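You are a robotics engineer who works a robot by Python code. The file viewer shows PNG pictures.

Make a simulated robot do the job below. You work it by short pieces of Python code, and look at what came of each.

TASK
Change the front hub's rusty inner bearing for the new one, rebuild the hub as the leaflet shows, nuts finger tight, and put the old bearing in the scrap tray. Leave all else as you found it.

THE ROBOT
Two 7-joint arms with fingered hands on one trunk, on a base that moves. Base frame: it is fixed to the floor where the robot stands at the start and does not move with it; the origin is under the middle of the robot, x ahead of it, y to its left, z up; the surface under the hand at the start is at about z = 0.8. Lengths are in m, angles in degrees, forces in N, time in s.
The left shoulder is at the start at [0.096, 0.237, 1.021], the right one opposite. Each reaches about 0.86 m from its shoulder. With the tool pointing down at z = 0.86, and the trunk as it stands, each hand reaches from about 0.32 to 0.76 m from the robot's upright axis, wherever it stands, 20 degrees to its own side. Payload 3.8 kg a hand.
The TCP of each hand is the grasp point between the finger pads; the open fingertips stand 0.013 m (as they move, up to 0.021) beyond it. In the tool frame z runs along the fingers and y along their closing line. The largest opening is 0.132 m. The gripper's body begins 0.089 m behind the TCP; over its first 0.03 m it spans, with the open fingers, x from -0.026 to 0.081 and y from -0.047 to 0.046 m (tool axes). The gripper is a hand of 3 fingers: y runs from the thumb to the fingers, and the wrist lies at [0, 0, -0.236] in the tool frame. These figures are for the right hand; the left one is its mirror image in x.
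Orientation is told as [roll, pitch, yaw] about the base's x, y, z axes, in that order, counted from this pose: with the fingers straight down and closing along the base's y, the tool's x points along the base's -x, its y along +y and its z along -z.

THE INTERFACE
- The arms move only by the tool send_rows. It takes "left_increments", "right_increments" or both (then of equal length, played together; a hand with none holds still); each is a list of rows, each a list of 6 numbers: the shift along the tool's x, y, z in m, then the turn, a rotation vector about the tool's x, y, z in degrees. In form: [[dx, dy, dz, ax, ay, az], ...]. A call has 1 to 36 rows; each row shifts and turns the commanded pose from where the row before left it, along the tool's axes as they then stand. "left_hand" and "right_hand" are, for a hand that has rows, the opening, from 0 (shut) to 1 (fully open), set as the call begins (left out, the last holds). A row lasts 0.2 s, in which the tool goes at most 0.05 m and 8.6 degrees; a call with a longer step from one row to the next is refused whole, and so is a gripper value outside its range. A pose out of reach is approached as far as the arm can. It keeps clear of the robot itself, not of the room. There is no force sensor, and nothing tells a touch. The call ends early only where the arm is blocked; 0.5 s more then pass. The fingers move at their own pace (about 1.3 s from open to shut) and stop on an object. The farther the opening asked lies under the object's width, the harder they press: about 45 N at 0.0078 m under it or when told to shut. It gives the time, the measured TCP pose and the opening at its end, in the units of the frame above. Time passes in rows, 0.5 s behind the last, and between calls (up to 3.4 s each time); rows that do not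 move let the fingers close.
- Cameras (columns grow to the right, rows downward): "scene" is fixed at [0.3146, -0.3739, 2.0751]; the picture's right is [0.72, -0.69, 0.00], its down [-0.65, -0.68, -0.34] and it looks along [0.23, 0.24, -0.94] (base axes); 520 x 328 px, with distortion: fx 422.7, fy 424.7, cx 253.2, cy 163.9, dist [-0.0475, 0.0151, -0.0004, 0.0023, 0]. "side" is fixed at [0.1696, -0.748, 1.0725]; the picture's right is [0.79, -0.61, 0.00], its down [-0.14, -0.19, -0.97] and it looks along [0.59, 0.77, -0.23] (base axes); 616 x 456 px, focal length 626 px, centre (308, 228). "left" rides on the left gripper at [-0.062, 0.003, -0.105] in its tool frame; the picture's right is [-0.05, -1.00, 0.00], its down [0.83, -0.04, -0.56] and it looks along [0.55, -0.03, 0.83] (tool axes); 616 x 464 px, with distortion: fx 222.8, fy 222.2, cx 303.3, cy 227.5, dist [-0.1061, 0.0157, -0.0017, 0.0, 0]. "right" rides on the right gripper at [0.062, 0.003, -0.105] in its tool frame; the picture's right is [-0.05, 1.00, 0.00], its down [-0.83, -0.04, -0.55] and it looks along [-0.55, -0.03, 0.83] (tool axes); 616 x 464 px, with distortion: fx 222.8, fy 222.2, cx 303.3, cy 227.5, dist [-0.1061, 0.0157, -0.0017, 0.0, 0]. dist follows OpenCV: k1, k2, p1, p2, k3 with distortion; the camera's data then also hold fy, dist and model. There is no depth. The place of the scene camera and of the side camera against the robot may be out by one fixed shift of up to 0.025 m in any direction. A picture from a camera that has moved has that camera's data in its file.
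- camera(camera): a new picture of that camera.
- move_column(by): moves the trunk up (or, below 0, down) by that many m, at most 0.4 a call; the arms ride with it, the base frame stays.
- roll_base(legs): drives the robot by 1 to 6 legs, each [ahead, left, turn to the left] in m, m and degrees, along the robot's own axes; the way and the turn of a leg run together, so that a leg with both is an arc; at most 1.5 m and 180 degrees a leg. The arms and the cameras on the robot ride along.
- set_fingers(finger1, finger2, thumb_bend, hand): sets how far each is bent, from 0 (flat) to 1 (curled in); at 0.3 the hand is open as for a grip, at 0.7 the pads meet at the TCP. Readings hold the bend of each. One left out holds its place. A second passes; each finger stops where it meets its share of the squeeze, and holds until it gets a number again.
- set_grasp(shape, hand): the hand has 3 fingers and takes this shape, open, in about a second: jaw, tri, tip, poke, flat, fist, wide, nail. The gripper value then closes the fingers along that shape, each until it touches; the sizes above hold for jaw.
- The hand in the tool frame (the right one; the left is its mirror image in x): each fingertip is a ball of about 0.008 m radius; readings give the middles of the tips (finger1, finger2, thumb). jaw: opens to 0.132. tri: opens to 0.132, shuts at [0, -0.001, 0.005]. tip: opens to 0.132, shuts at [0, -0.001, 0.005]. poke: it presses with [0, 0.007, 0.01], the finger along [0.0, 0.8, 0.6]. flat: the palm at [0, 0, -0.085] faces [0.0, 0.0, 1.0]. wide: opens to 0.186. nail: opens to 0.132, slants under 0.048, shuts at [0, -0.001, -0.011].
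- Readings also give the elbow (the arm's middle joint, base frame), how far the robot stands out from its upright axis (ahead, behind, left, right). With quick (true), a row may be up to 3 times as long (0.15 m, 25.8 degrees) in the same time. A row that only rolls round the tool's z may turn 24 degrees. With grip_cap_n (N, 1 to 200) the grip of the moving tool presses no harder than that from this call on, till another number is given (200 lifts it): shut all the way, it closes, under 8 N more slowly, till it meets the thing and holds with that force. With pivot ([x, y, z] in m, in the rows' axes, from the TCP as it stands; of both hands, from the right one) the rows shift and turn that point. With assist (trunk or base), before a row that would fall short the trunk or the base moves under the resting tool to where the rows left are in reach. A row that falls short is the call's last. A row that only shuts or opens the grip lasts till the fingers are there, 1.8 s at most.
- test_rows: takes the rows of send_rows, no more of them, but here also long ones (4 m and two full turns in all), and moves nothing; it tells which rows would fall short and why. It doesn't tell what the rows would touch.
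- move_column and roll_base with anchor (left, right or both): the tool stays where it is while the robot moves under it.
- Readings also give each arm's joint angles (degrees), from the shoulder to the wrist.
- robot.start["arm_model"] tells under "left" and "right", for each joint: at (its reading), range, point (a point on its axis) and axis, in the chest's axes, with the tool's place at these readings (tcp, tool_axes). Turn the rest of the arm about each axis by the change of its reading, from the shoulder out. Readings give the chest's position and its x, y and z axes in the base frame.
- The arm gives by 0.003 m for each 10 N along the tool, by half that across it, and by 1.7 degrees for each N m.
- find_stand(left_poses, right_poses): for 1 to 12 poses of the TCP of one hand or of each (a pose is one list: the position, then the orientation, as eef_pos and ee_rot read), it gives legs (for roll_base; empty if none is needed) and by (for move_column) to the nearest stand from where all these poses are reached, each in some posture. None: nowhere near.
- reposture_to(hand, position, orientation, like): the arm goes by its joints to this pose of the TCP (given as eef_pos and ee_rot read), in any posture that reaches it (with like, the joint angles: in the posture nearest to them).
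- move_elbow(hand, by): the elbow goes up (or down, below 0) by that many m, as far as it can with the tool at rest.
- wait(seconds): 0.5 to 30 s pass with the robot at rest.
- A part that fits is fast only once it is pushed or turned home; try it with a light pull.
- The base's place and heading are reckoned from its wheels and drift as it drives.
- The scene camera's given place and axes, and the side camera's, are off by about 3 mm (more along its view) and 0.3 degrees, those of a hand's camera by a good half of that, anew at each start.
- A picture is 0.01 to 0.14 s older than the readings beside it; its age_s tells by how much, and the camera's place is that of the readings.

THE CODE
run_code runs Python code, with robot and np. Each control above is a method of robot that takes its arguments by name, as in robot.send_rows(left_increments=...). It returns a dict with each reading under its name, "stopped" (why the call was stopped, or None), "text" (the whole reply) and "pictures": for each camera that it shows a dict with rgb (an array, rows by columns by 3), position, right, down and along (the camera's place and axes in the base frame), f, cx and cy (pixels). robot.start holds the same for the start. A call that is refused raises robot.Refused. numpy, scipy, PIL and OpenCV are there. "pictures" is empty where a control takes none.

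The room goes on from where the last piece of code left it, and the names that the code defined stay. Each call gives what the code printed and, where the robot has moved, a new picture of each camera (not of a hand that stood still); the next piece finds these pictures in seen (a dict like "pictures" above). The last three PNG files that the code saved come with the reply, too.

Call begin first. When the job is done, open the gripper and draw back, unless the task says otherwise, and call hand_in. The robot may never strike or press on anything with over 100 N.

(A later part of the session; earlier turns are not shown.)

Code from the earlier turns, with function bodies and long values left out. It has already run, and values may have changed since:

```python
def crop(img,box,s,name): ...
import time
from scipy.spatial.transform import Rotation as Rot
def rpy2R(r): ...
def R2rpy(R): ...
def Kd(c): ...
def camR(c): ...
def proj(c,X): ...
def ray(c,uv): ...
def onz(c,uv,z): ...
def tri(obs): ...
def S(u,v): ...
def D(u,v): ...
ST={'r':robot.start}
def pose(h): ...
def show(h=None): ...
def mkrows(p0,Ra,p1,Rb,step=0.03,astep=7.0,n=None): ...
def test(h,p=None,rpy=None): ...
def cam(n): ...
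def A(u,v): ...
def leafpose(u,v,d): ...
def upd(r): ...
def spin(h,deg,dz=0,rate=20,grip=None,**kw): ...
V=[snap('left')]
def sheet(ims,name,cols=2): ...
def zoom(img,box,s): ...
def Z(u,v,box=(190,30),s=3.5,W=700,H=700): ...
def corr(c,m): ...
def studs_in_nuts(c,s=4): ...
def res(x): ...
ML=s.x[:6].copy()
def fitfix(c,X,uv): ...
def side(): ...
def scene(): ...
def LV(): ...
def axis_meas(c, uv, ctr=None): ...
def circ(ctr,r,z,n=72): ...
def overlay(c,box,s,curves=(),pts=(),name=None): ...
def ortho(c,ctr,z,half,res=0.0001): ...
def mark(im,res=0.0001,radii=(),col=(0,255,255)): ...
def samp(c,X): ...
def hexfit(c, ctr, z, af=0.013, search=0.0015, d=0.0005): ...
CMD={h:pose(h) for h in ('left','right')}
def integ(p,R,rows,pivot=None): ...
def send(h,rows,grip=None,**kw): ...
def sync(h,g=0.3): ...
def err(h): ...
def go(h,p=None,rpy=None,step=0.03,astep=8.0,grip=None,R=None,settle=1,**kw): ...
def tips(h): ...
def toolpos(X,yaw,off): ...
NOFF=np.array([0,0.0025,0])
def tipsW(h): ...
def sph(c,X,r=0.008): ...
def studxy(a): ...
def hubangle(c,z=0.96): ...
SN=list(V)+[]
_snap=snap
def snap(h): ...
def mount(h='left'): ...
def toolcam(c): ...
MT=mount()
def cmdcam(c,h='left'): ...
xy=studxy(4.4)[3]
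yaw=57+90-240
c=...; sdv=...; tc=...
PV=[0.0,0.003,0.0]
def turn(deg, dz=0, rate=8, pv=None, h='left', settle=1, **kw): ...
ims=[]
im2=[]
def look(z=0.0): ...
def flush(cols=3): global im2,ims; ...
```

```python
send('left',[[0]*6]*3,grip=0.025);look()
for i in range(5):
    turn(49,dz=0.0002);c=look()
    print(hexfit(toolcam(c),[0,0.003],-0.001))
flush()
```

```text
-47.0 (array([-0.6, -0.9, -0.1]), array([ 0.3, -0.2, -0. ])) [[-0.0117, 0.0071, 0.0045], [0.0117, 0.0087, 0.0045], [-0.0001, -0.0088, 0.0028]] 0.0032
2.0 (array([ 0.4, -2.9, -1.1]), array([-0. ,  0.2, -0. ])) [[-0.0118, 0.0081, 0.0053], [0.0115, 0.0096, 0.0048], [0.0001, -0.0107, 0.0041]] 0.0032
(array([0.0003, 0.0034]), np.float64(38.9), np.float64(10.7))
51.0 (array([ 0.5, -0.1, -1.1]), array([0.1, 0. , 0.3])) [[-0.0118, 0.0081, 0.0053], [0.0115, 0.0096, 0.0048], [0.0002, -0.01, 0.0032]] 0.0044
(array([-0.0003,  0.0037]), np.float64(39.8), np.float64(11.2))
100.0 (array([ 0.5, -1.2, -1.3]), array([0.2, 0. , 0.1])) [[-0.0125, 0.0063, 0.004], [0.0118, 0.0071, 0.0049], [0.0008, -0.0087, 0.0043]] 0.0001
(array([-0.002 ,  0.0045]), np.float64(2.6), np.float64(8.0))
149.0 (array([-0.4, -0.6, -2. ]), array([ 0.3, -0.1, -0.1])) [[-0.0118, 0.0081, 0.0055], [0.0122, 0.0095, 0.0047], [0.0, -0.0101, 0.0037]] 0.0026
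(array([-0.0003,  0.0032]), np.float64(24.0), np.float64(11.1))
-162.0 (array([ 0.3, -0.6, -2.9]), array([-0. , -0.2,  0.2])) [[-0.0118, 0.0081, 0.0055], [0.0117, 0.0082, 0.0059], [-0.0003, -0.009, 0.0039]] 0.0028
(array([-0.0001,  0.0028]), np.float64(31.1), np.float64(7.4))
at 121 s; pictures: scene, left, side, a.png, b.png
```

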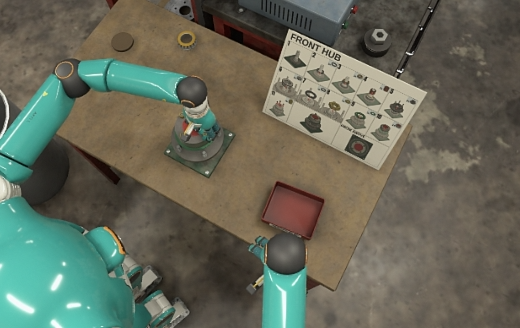

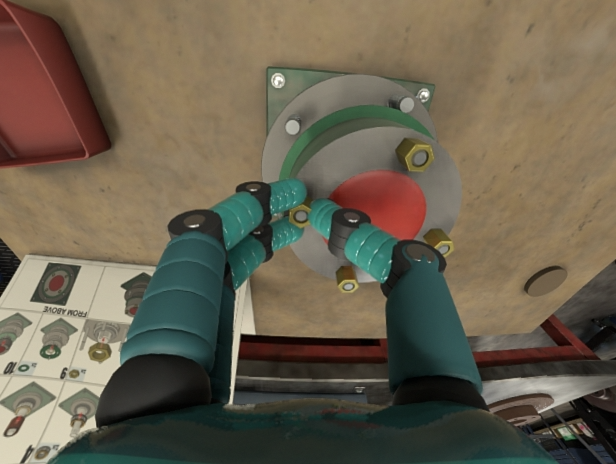

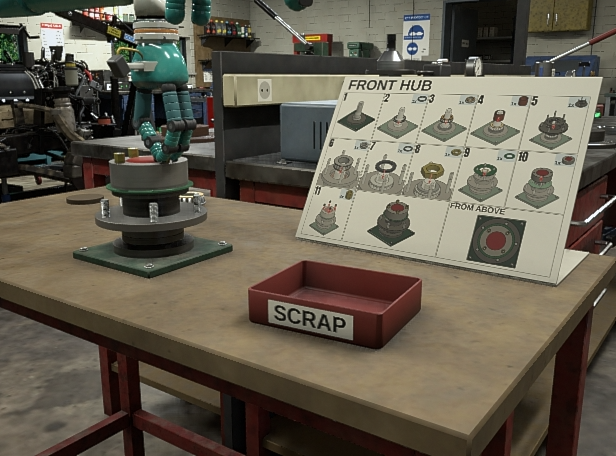

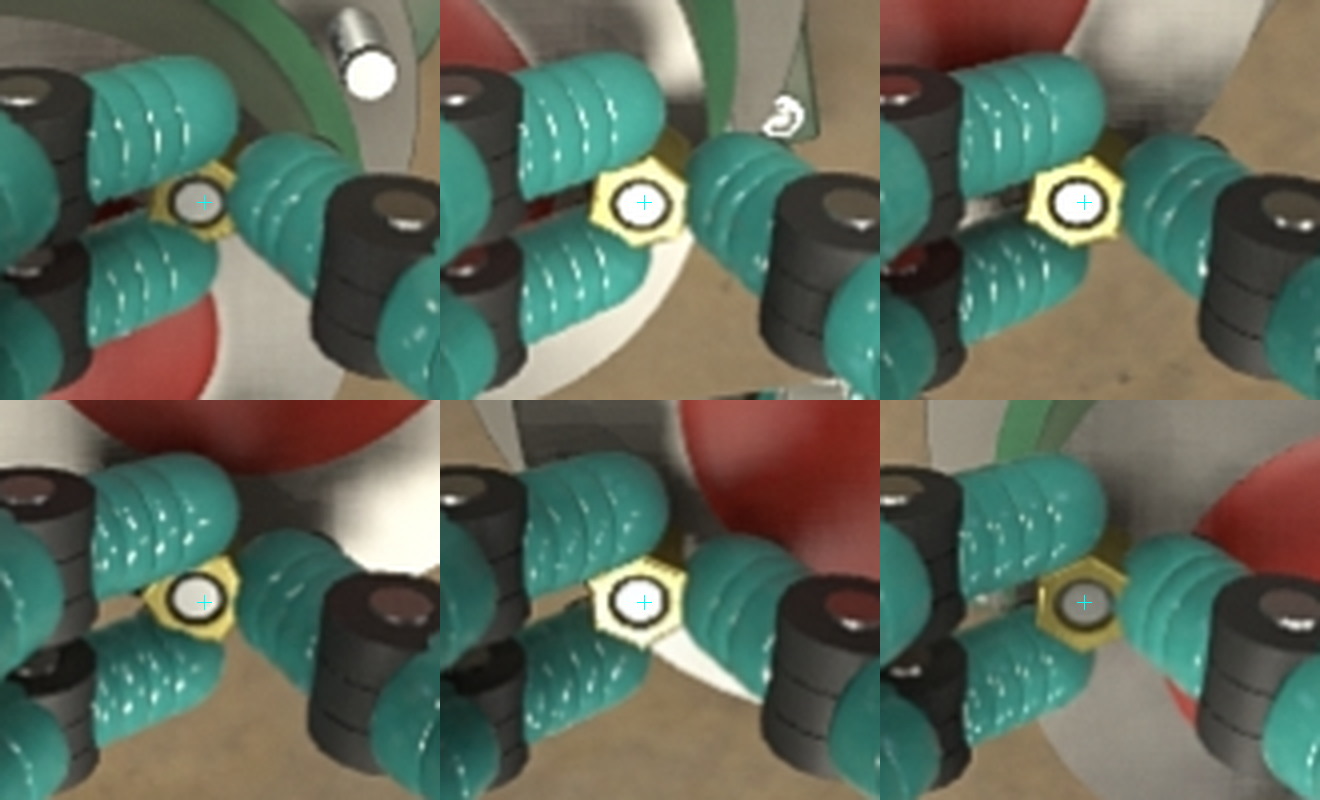

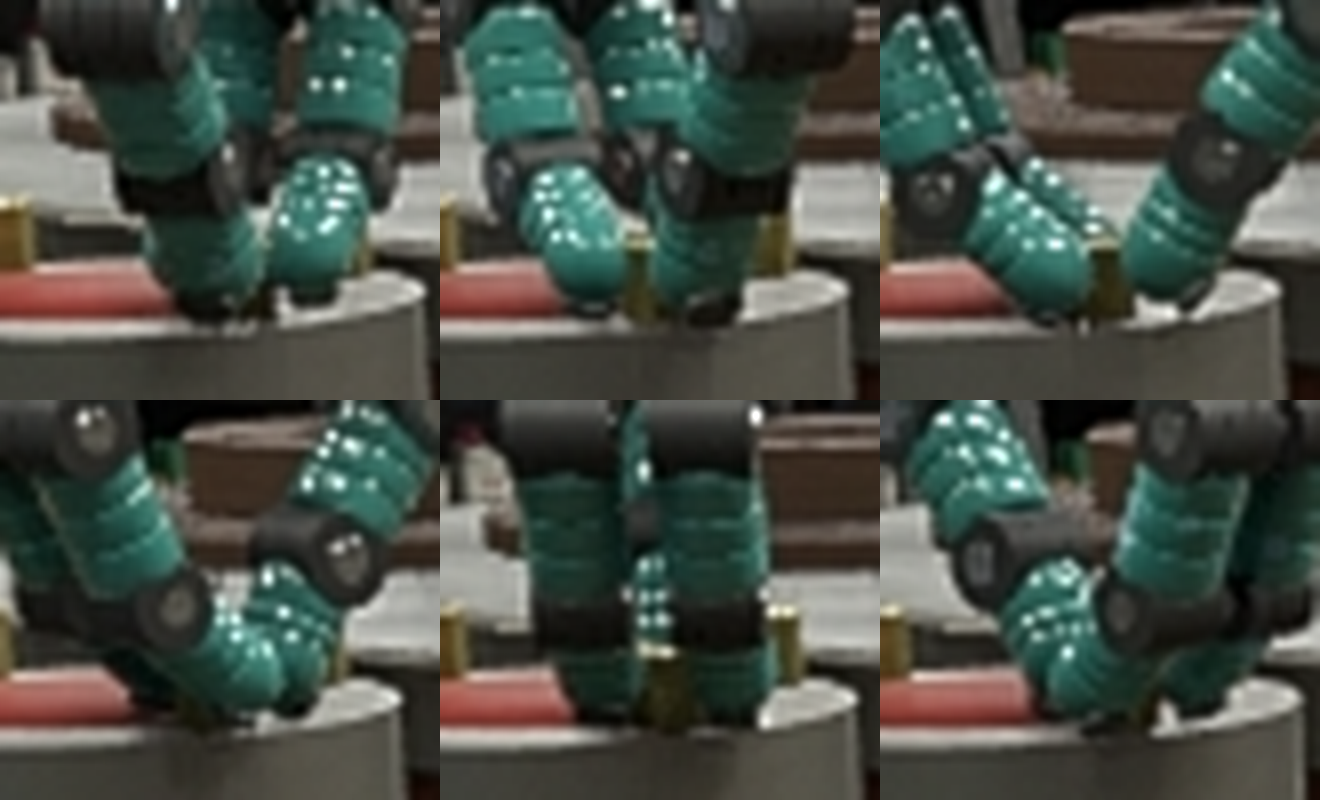

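```python
p,R=CMD['left'];CMD['left']=(p+np.array([0.0001,-0.0012,-0.001]),R)
def yawc(h='left'):
    y=R2rpy(CMD[h][1])[2]
    q=ST['r'][h+'_joint angles'][6]
    if h=='left':
        if y<0 and q>60: y+=360
    return y
def axisW(pv,h='left'):
    p,R=CMD[h];return p+R@np.array(pv)
AX=axisW(PV);print(AX,yawc())
send('left',[[0]*6]*3,grip=0.22)
t0=time.time()
try:
    turn(-300,rate=20)
except robot.Refused as e:
    print('refused',e);turn(-300,rate=8)
print(time.time()-t0)
P2=np.array([-0.006,-0.0005,0])
go('left',toolpos(AX,yawc(),P2),[0,0,yawc()],settle=3)
c=look();h_=hexfit(toolcam(c),P2[:2],-0.001);print(h_)
flush(1)
```

```text
[0.5503 0.0887 0.9619] 198.00000000000003
27.25072169303894
-102.0 (array([ 0.9,  0.3, -0.2]), array([ 0.2, -0. , -0. ])) [[-0.0118, 0.0216, 0.0052], [0.0129, 0.0222, 0.0054], [0.0003, -0.023, 0.0038]] 0.0299
(array([-0.0051, -0.0007]), np.float64(29.6), np.float64(9.3))
at 127 s; pictures: scene, left, side, a.png, b.png
```

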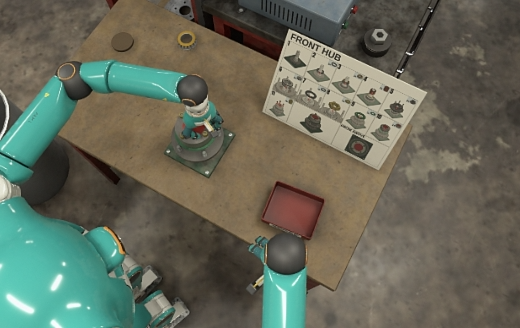

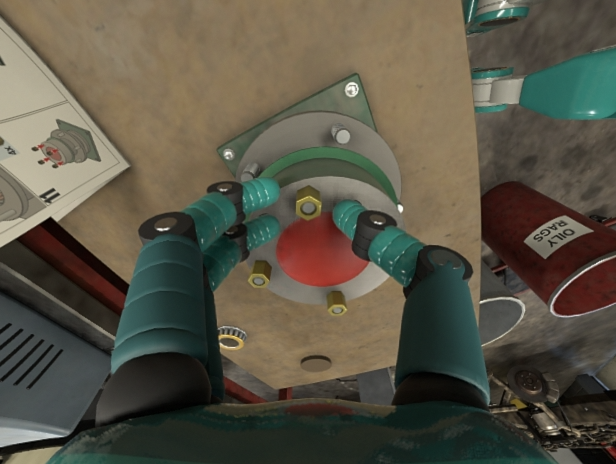

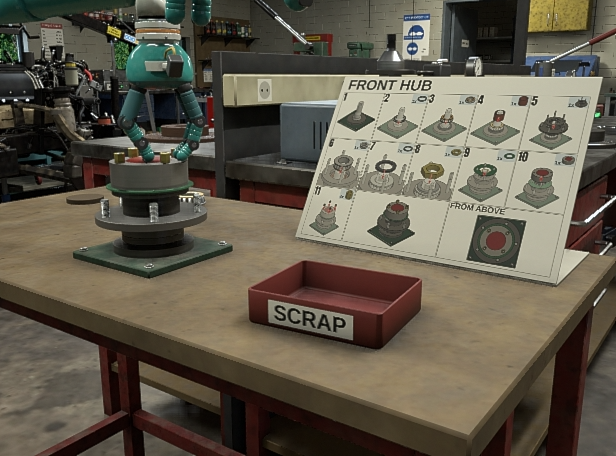

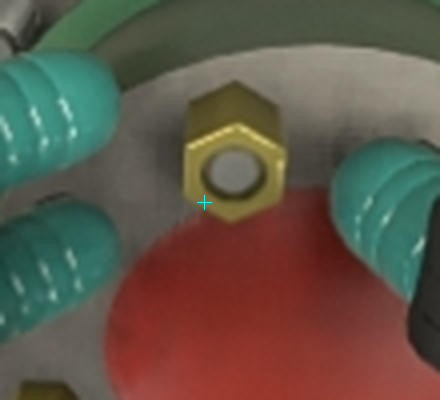

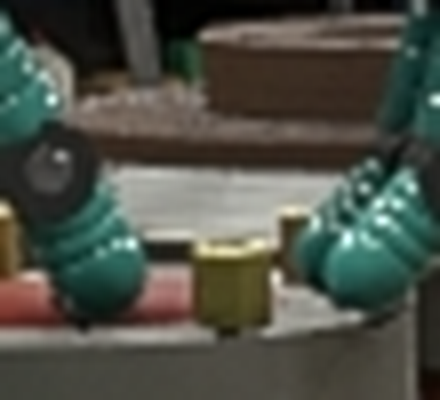

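```python
t0=time.time()
PV=list(P2)
turn(-35,rate=18);print(ST['r']['left_joint angles'],time.time()-t0)
c=look()
send('left',[[0]*6]*4,grip=0.11);c=look()
send('left',[[0]*6]*4,grip=0.04,grip_cap_n=20);c=look();print(hexfit(toolcam(c),P2[:2],-0.001),time.time()-t0)
turn(30);c=look();print(hexfit(toolcam(c),P2[:2],-0.001))
turn(40);c=look();print(hexfit(toolcam(c),P2[:2],-0.001),time.time()-t0)
flush()
```

```text
[101.5, 42.8, -68.9, 77.7, -88.6, 94.3, -170.3] 6.339909791946411
-137.0 (array([ 0.8, -0.9,  0.7]), array([-0. ,  0. , -0.2])) [[-0.0118, 0.0216, 0.0052], [0.0129, 0.0222, 0.0054], [0.0003, -0.023, 0.0038]] 0.0299
-137.0 (array([ 0.8, -0.9,  0.9]), array([ 0.1, -0.1, -0. ])) [[-0.0121, 0.0158, 0.0065], [0.012, 0.0146, 0.0055], [0.0004, -0.0171, 0.0041]] 0.0149
-137.0 (array([0.8, 1.5, 0.5]), array([ 0.1, -0.1, -0. ])) [[-0.012, 0.0096, 0.0057], [0.0124, 0.0039, 0.0028], [-0.0001, -0.0097, 0.0027]] 0.0057
(array([-0.0067, -0.0006]), np.float64(0.0), np.float64(5.7)) 58.859381437301636
-107.0 (array([ 0.2, -0.9, -0.5]), array([-0. , -0.1, -0. ])) [[-0.0125, 0.0084, 0.005], [0.0121, 0.0083, 0.0049], [-0.0003, -0.0105, 0.0039]] 0.0052
(array([-0.0058, -0.0006]), np.float64(4.3), np.float64(7.0))
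-67.0 (array([ 0. , -2.8, -0.7]), array([-0.1, -0.1,  0. ])) [[-0.0128, 0.0095, 0.0057], [0.0121, 0.008, 0.0058], [0.0001, -0.0108, 0.0041]] 0.0031
(array([-0.0048,  0.0009]), np.float64(35.5), np.float64(7.6)) 84.5604498386383
at 136 s; pictures: scene, left, side, a.png, b.png
```

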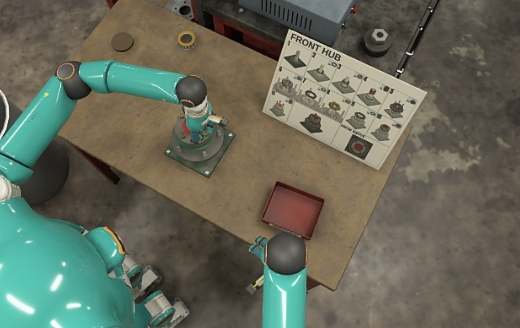

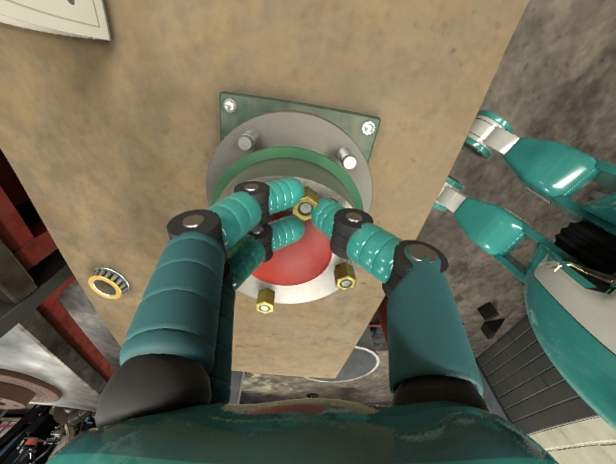

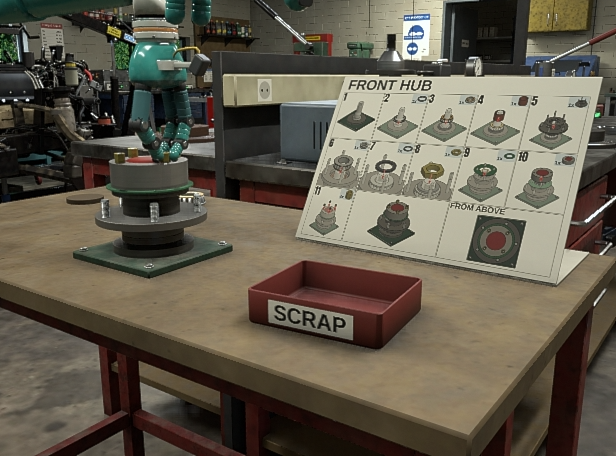

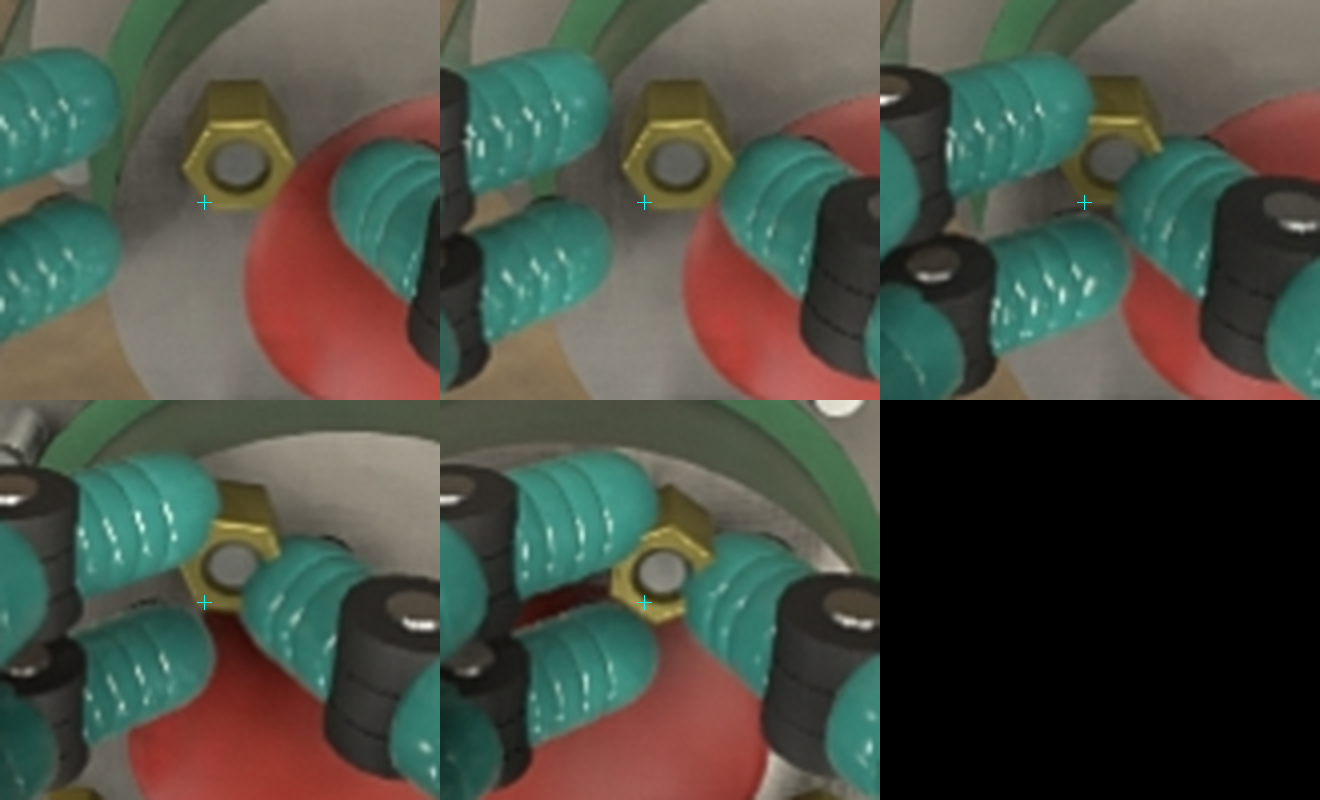

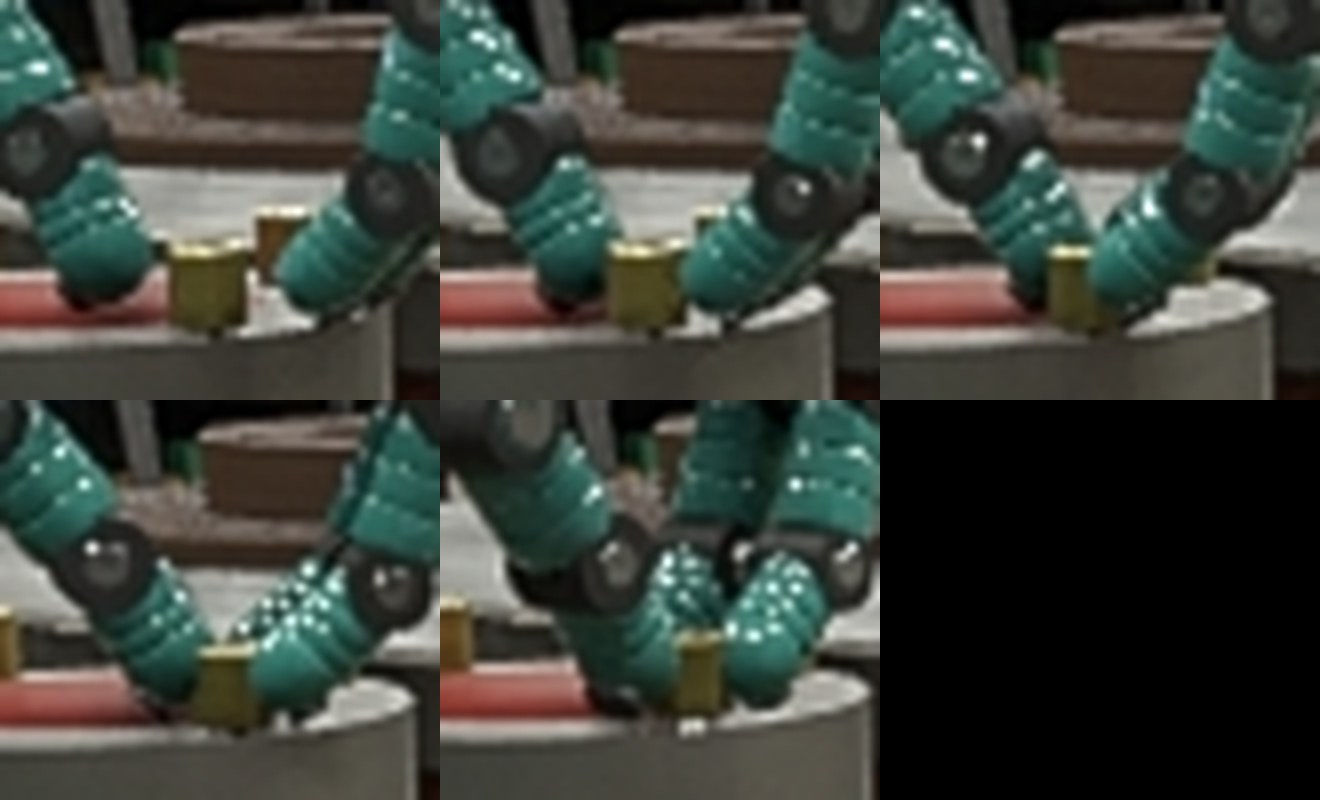

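```python
t0=time.time()
send('left',[[0]*6]*3,grip=0.2);print('open',time.time()-t0)
def nutT(c,guess,z=-0.0015,search=0.003): return hexfit(toolcam(c),guess[:2],z,search=search)
t0=time.time();c=LV();print('cam',time.time()-t0);t0=time.time();q,a,s_=nutT(c,P2);print(q,a,s_,time.time()-t0)
send('left',[[q[0]-P2[0],q[1]-P2[1],0,0,0,0]])
d=(54.4-a)%60-60
if yawc()+d>-70: d-=60
t0=time.time();turn(d,rate=20);print('turn',d,time.time()-t0)
c=look();print(nutT(c,P2))
t0=time.time();upd(robot.set_fingers(finger1=0.72,finger2=0.6,thumb_bend=0.72,hand='left'));print(ST['r']['left_bend'],time.time()-t0)
c=look();print(nutT(c,P2,search=0.0015))
for i in range(4):
    t0=time.time();turn(24);t1=time.time();c=look();print(nutT(c,P2,search=0.0015),t1-t0,time.time()-t1)
flush()
```

```text
open 13.457892656326294
cam 3.882521152496338
[-0.0054  0.0004] 48.4 8.5 0.818709135055542
turn -54.0 15.630314588546753
-121.0 (array([ 0.6,  0.4, -0.1]), array([-0.1, -0.2,  0.1])) [[-0.0123, 0.0208, 0.0047], [0.0111, 0.021, 0.0041], [0.0004, -0.0218, 0.004]] 0.026
(array([-0.0063, -0.0005]), np.float64(55.8), np.float64(9.3))
[0.7, 0.6, 0.71] 23.763343811035156
-121.0 (array([ 0.4,  1. , -0.5]), array([-0.2, -0.3,  0.2])) [[-0.0115, 0.0094, 0.005], [0.0118, 0.0244, 0.0049], [0.001, -0.0072, 0.002]] 0.005
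(array([-0.0065,  0.0013]), np.float64(53.4), np.float64(5.7))
-97.0 (array([-0.3, -0.5,  0. ]), array([-0.1, -0.2,  0. ])) [[-0.0117, 0.0091, 0.0044], [0.0118, 0.0244, 0.0049], [0.001, -0.0072, 0.002]] 0.0049
(array([-0.0061,  0.0011]), np.float64(55.6), np.float64(6.6)) 4.681179523468018 4.877489805221558
-73.0 (array([-0.4, -1.5,  0.9]), array([-0.2, -0.4,  0. ])) [[-0.0117, 0.0091, 0.0044], [0.0131, 0.0258, 0.0052], [0.001, -0.0072, 0.002]] 0.0049
(array([-0.004 , -0.0007]), np.float64(35.7), np.float64(5.6)) 5.766666650772095 4.965949296951294
-49.0 (array([-1.2, -0.5,  1.4]), array([ 0.2, -0.2, -0. ])) [[-0.0117, 0.0091, 0.0044], [0.0131, 0.0258, 0.0052], [-0.0002, -0.0063, 0.0031]] 0.0044
(array([-0.0069,  0.0017]), np.float64(49.8), np.float64(6.6)) 6.165886640548706 5.113102912902832
-25.0 (array([0.7, 0.4, 0.4]), array([ 0.4, -0.1,  0.1])) [[-0.0116, 0.0075, 0.005], [0.0131, 0.0258, 0.0052], [0.0003, -0.0082, 0.0021]] 0.0045
(array([-0.0073,  0.0005]), np.float64(50.1), np.float64(6.9)) 7.230494737625122 4.733293056488037
at 147 s; pictures: scene, left, side, a.png, b.png
```

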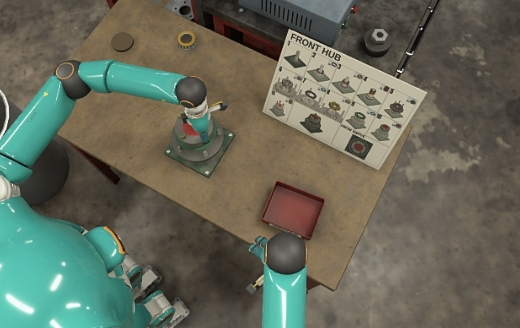

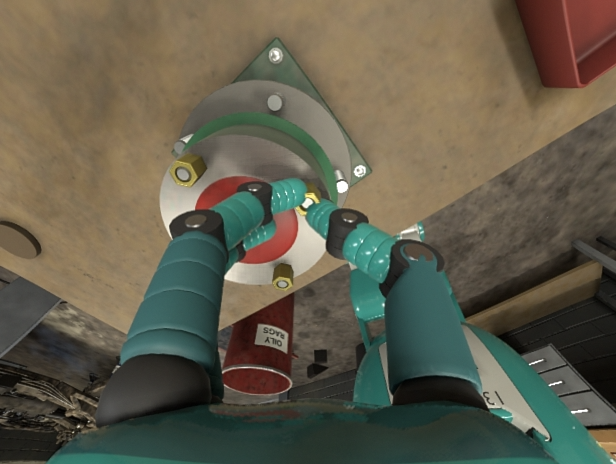

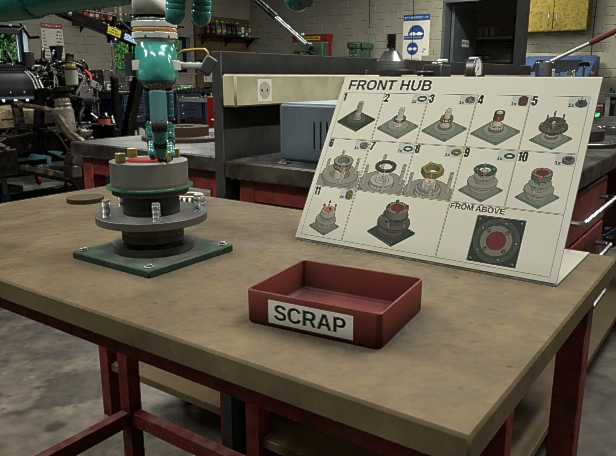

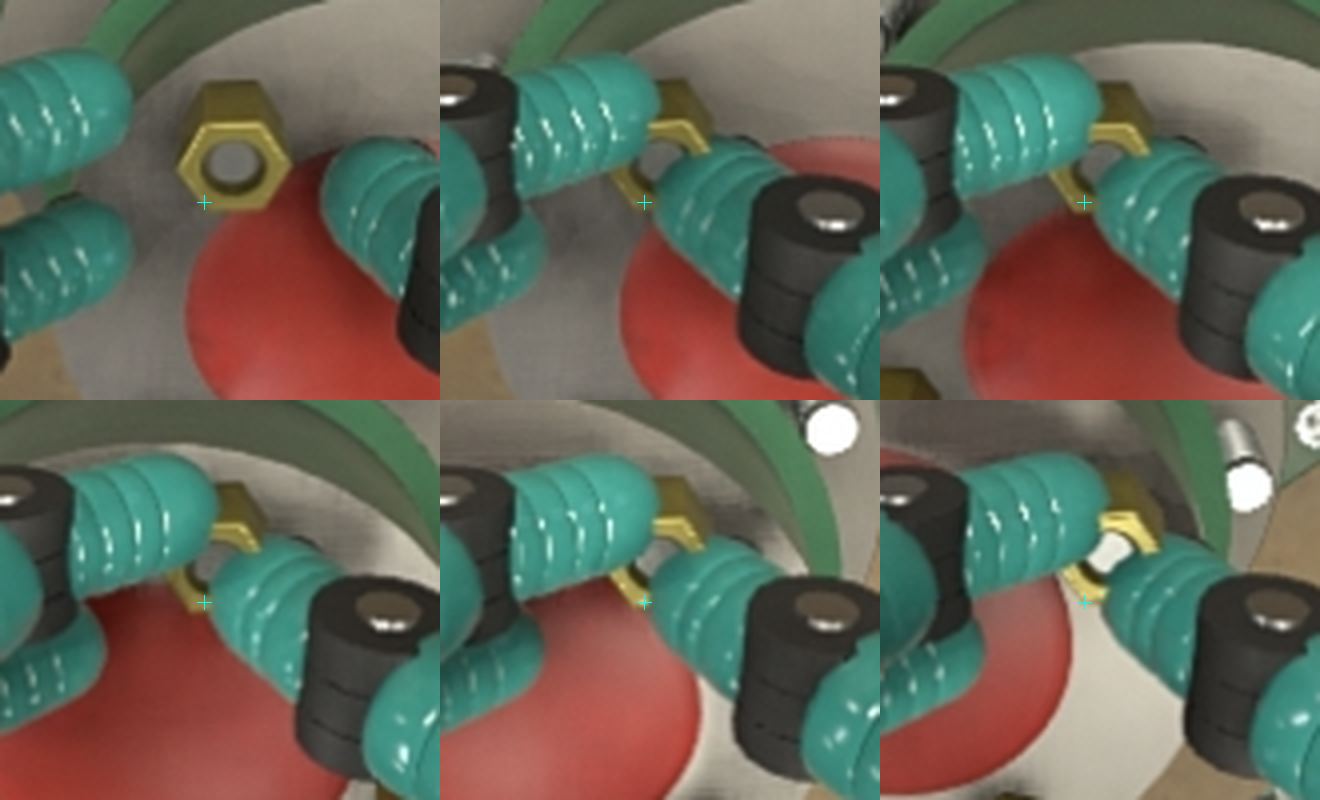

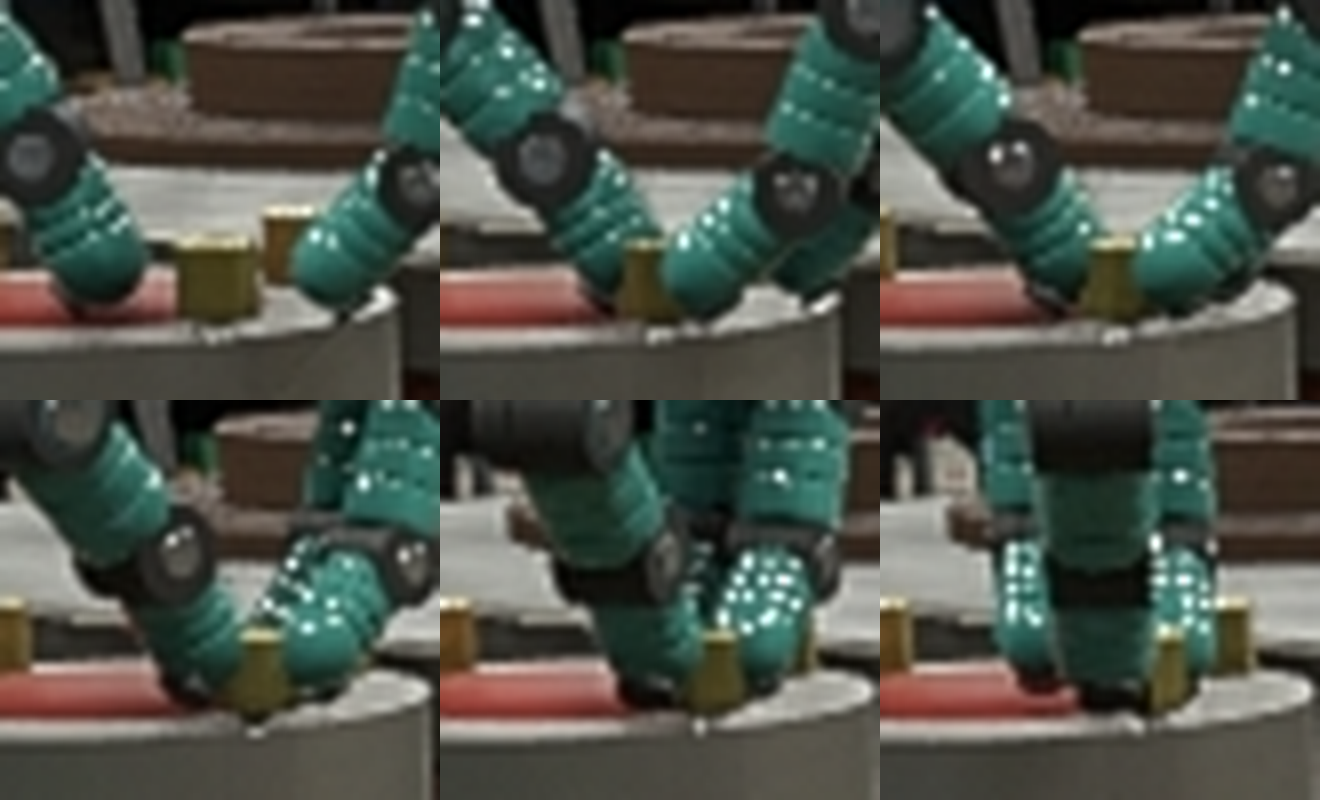

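```python
t0=time.time()
PV=[-0.006,0.0005,0]
send('left',[[0,0,-0.001,0,0,0]]+[[0,0,0,0,0,-18]]*6+[[0,0,-0.0007,0,0,0]]+[[0,0,0,0,0,-18]]*6+[[0]*6],pivot=PV);print(time.time()-t0,ST['r']['left_joint angles'])
c=look();print(nutT(c,P2,search=0.0015))
t0=time.time();upd(robot.set_fingers(finger1=0.62,finger2=0.6,thumb_bend=0.62,hand='left'));print(time.time()-t0)
c=look();print(nutT(c,P2))
t0=time.time();turn(-300,rate=23);print(time.time()-t0)
c=look();print(nutT(c,P2))
flush()
```

```text
21.418670892715454 [103.9, 43.2, -73.3, 76.7, -85.4, 91.4, 157.1]
-169.0 (array([ 2. , -0.8, -1.1]), array([-0.3,  0. ,  0.2])) [[-0.0127, 0.0094, 0.0049], [0.0131, 0.0258, 0.0052], [-0.0002, -0.0074, 0.0029]] 0.0042
(array([-0.0073,  0.0007]), np.float64(57.4), np.float64(5.6))
5.298934698104858
-169.0 (array([ 0.9, -0.4, -0.3]), array([-0.1,  0.1, -0.3])) [[-0.0118, 0.0209, 0.0057], [0.0131, 0.0258, 0.0052], [-0.0007, -0.0225, 0.0042]] 0.0304
(array([-0.0058,  0.0007]), np.float64(1.4), np.float64(7.9))
Traceback (most recent call last):
  File "code25", line 8, in <module>
    t0=time.time();turn(-300,rate=23);print(time.time()-t0)
                   ~~~~^^^^^^^^^^^^^^
  File "code20", line 7, in turn
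    return send(h,[[0,0,-dz/n,0,0,-deg/n]]*n+[[0]*6]*settle,pivot=list(PV if pv is None else pv),**kw)
  File "code13", line 42, in send
    r=upd(robot.send_rows(**a,**kw))
          ~~~~~~~~~~~~~~~^^^^^^^^^^
Refused: row 1 steps farther than a row can; nothing moved
at 152 s; pictures: scene, left, side
```

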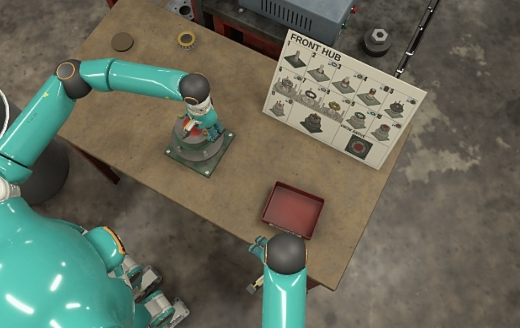

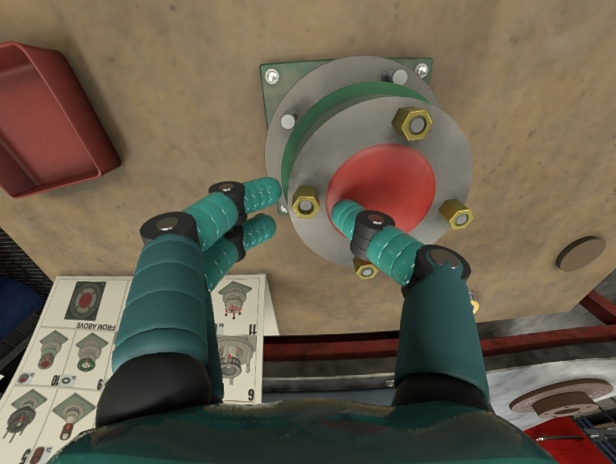

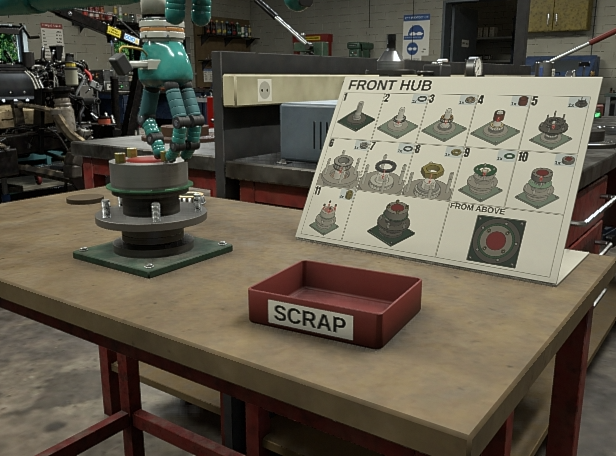

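```python
t0=time.time();turn(-306,rate=18);print(time.time()-t0)
c=look();print(nutT(c,P2))
flush()
sdv=side();X=axisW(PV)
overlay(sdv,(140,135,190,180),20,[],[np.r_[X[:2],0.946],np.r_[X[:2],0.960],np.r_[X[:2],0.965]],'c.png');
```

```text
5.959160327911377
-115.0 (array([-0.2, -0.1, -1.4]), array([ 0.1,  0. , -0.1])) [[-0.0118, 0.0209, 0.0057], [0.0131, 0.0258, 0.0052], [-0.0007, -0.0225, 0.0042]] 0.0303
(array([-0.0063,  0.0019]), np.float64(52.6), np.float64(9.1))
at 156 s; pictures: scene, left, side, a.png, b.png, c.png
```

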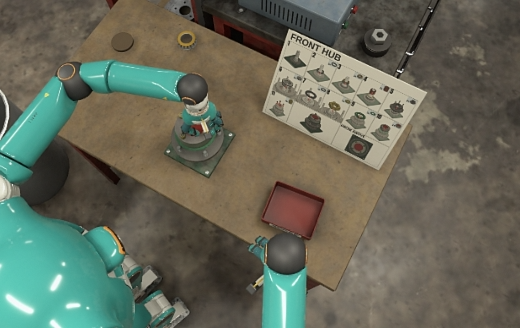

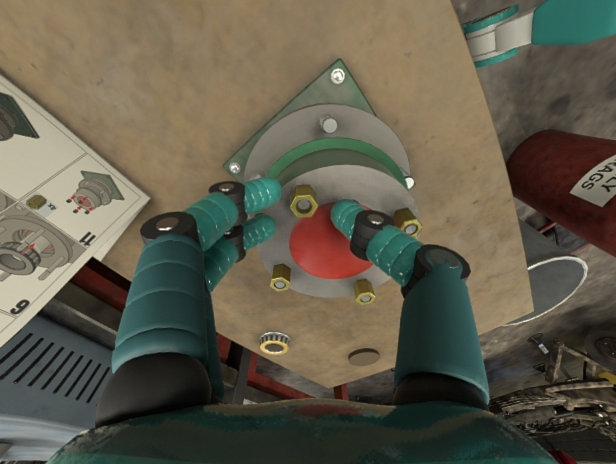

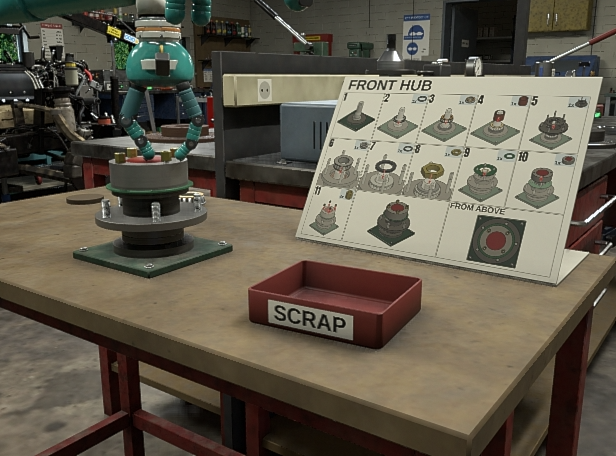

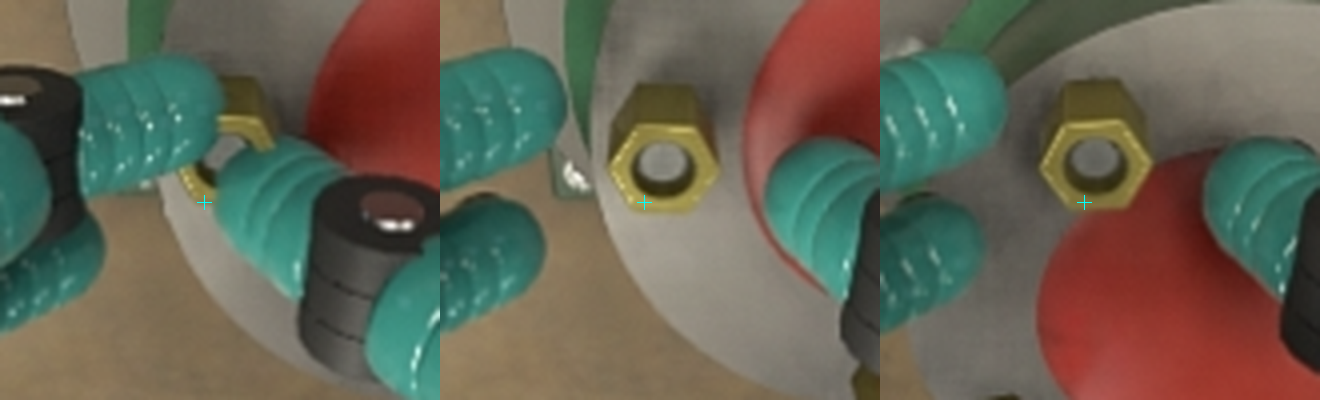

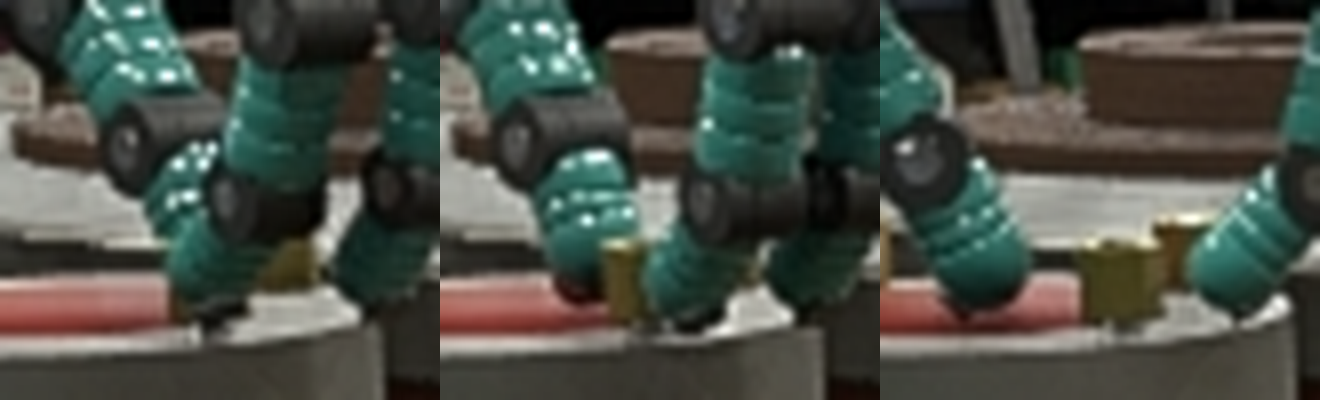

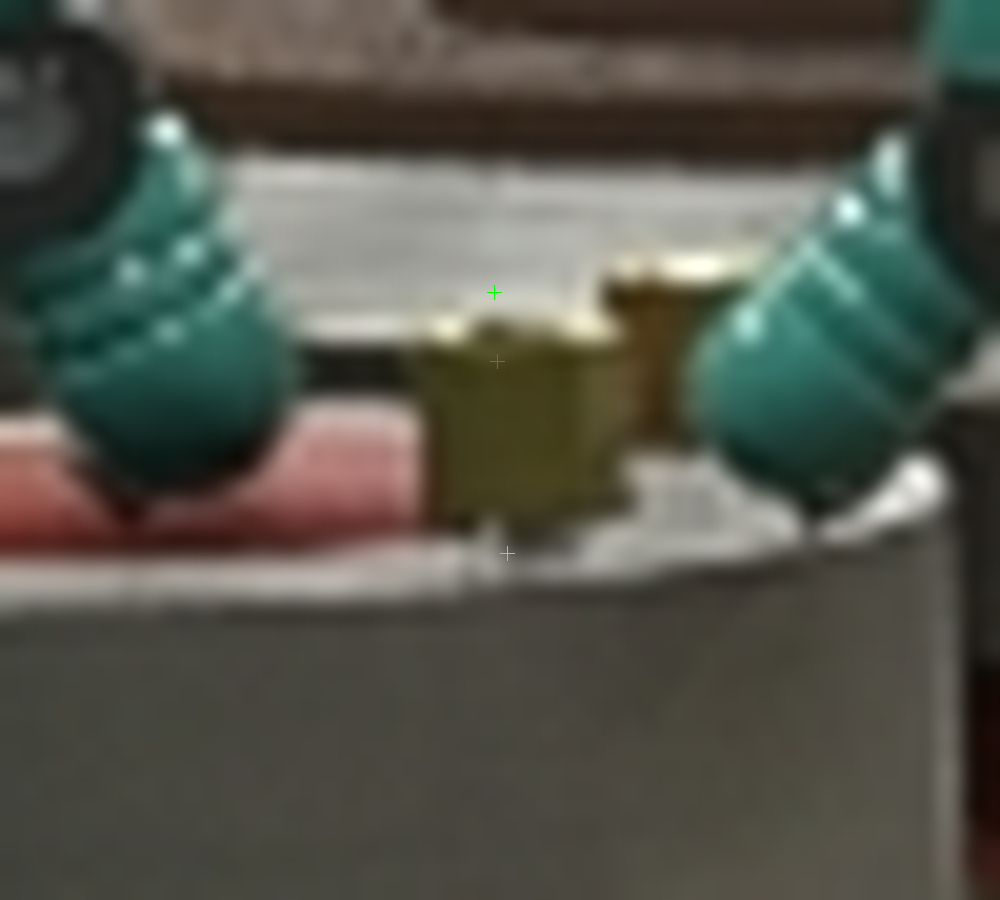

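```python
P2=np.array([-0.006,0.0005,0]);PV=list(P2)
def pinch(b1=0.71,bt=0.705): return upd(robot.set_fingers(finger1=b1,finger2=0.6,thumb_bend=bt,hand='left'))
def unpinch(b=0.62): return upd(robot.set_fingers(finger1=b,finger2=0.6,thumb_bend=b,hand='left'))
def rolls(deg,rate=18):
    n=max(1,int(np.ceil(abs(deg)/rate)));return [[0,0,0,0,0,-deg/n]]*n
def q7(): return ST['r']['left_joint angles'][6]
def align(c,ccw=True,z=-0.0015,search=0.003):
    q,a,s_=nutT(c,P2,z,search)
    d=(54.4-a)%60
    if ccw:
        while q7()+d>-108: d-=60
        while q7()+d<-168: d+=60
    else:
        while q7()+d<108: d+=60
        while q7()+d>168: d-=60
    send('left',[[q[0]-P2[0],q[1]-P2[1],0,0,0,0]]+(rolls(d) if abs(d)>3 else [])+[[0]*6],pivot=PV)
    return q.round(4),a,s_,round(d)
def stroke(deg,pitch=0.0015):
    rows=[]
    for i in range(3): rows+=rolls(deg/3)+[[0,0,-pitch*deg/1080,0,0,0]]
    return send('left',rows+[[0]*6],pivot=PV)
t0=time.time()
print(align(c));pinch();c=look();print(q7())
D_=165-q7();stroke(D_);c=look();print(D_,q7())
send('left',[[0,0,-0.002,0,0,0]]*2+[[0]*6],pivot=PV);c=look();print(time.time()-t0)
flush()
```

```text
(array([-0.0063,  0.0019]), np.float64(52.6), np.float64(9.1), 2)
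-115.0 (array([ 0.4,  0.4, -0.7]), array([0.1, 0. , 0.2])) [[-0.012, 0.0096, 0.0045], [0.0131, 0.0258, 0.0052], [-0.0003, -0.01, 0.0048]] 0.0079
-148.3
-161.7 (array([-0.4, -1. , -0.3]), array([-0. ,  0.1,  0.1])) [[-0.0119, 0.0108, 0.0056], [0.0131, 0.0258, 0.0052], [0.0005, -0.0092, 0.0051]] 0.0079
313.3 164.4
-161.7 (array([ 0.7, -0.3, -1.3]), array([-0. ,  0.1, -0.1])) [[-0.0119, 0.0108, 0.0056], [0.0131, 0.0258, 0.0052], [0.0005, -0.0092, 0.0051]] 0.0079
51.97045087814331
at 163 s; pictures: scene, left, side, a.png, b.png
```

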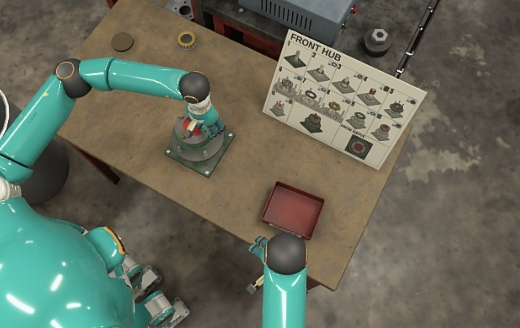

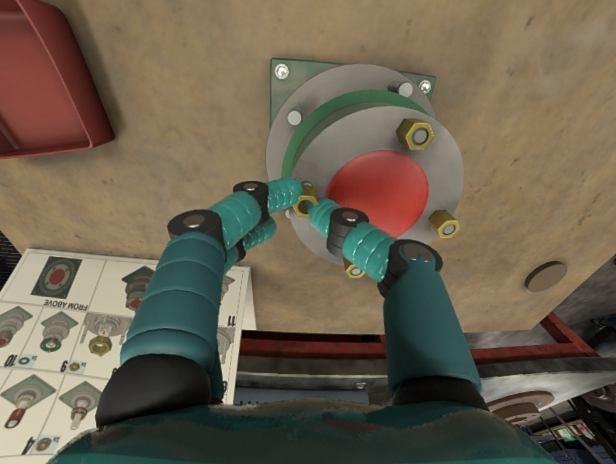

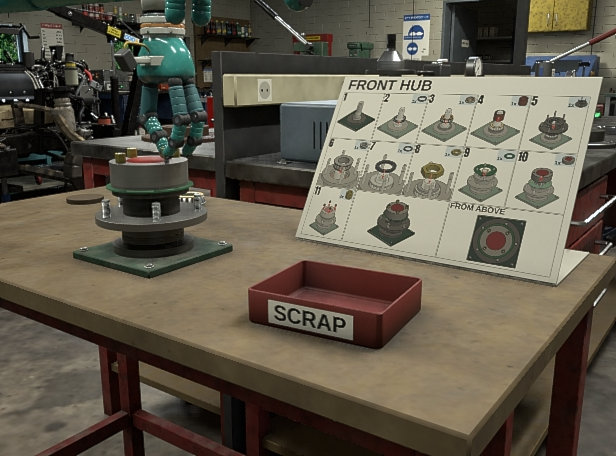

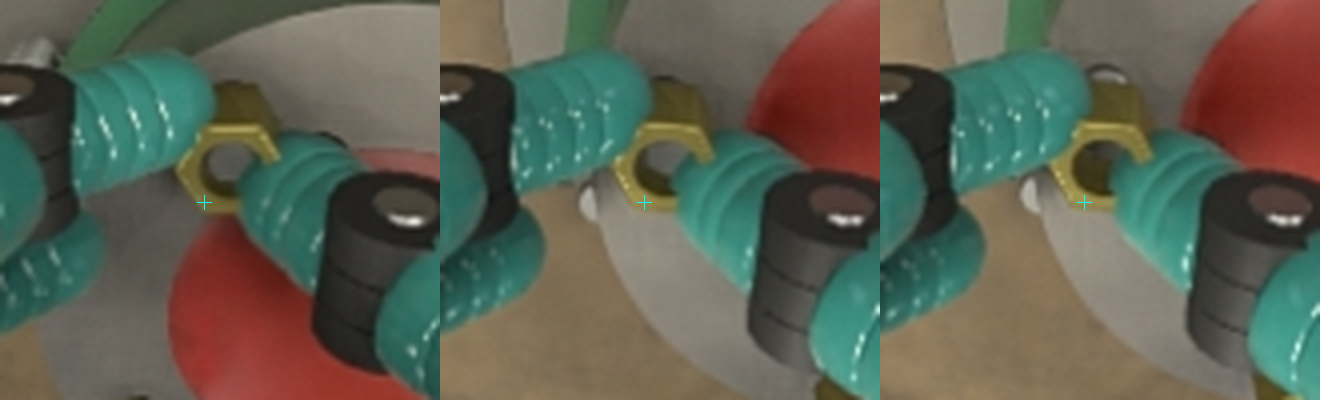

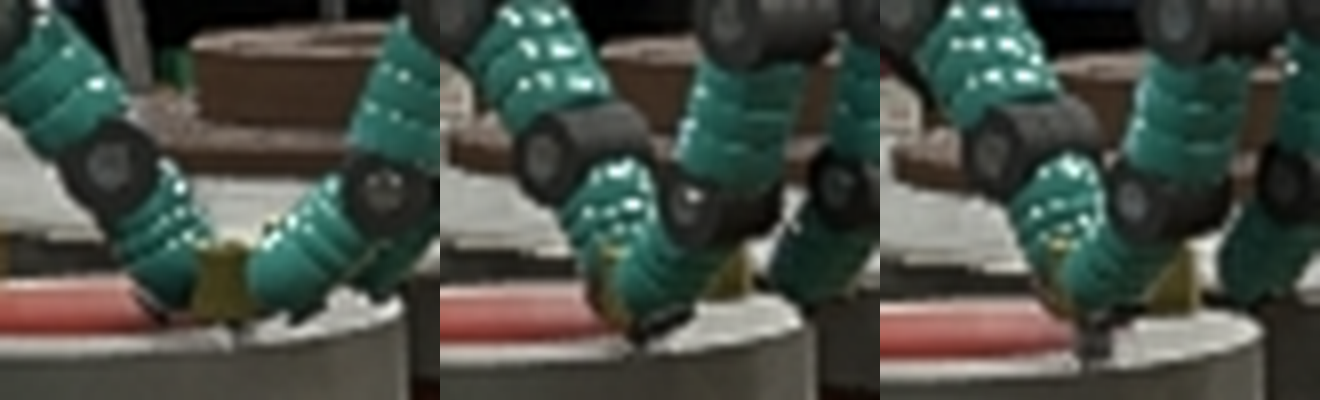

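```python
send('left',[[0,0,-0.003,0,0,0]]*5+[[0]*6],pivot=PV);c=look()
send('left',[[0,0,-0.008,0,0,0]]*3+rolls(-108)+[[0]*6],pivot=PV);c=look();print(nutT(c,P2,search=0.0015))
flush()
sdv=side();X=axisW(PV);q=proj(sdv,X)[0].astype(int)
overlay(sdv,(q[0]-25,q[1]-22,q[0]+25,q[1]+23),20,[],[X+[0,0,0.0015],X+[0,0,-0.0125]],'c.png');print(X)
U=np.array([np.cos(np.radians(17.2)),np.sin(np.radians(17.2))]);W_=np.array([-U[1],U[0]])
def TB(u,v): return u*U+v*W_
```

```text
-161.7 (array([ 1.8,  0. , -1.3]), array([-0. ,  0.1, -0.1])) [[-0.0118, 0.0058, 0.0039], [0.0131, 0.0258, 0.0052], [-0.0004, -0.0111, 0.0042]] 0.0063
90.3 (array([ 1. , -0.2, -0.9]), array([ 0.1,  0. , -0. ])) [[-0.0119, 0.0092, 0.0038], [0.0131, 0.0258, 0.0052], [-0.0001, -0.0084, 0.0037]] 0.0058
(array([-0.0058,  0.0005]), np.float64(8.1), np.float64(6.6))
[0.5524 0.0896 1.0079]
at 167 s; pictures: scene, left, side, a.png, b.png, c.png
```

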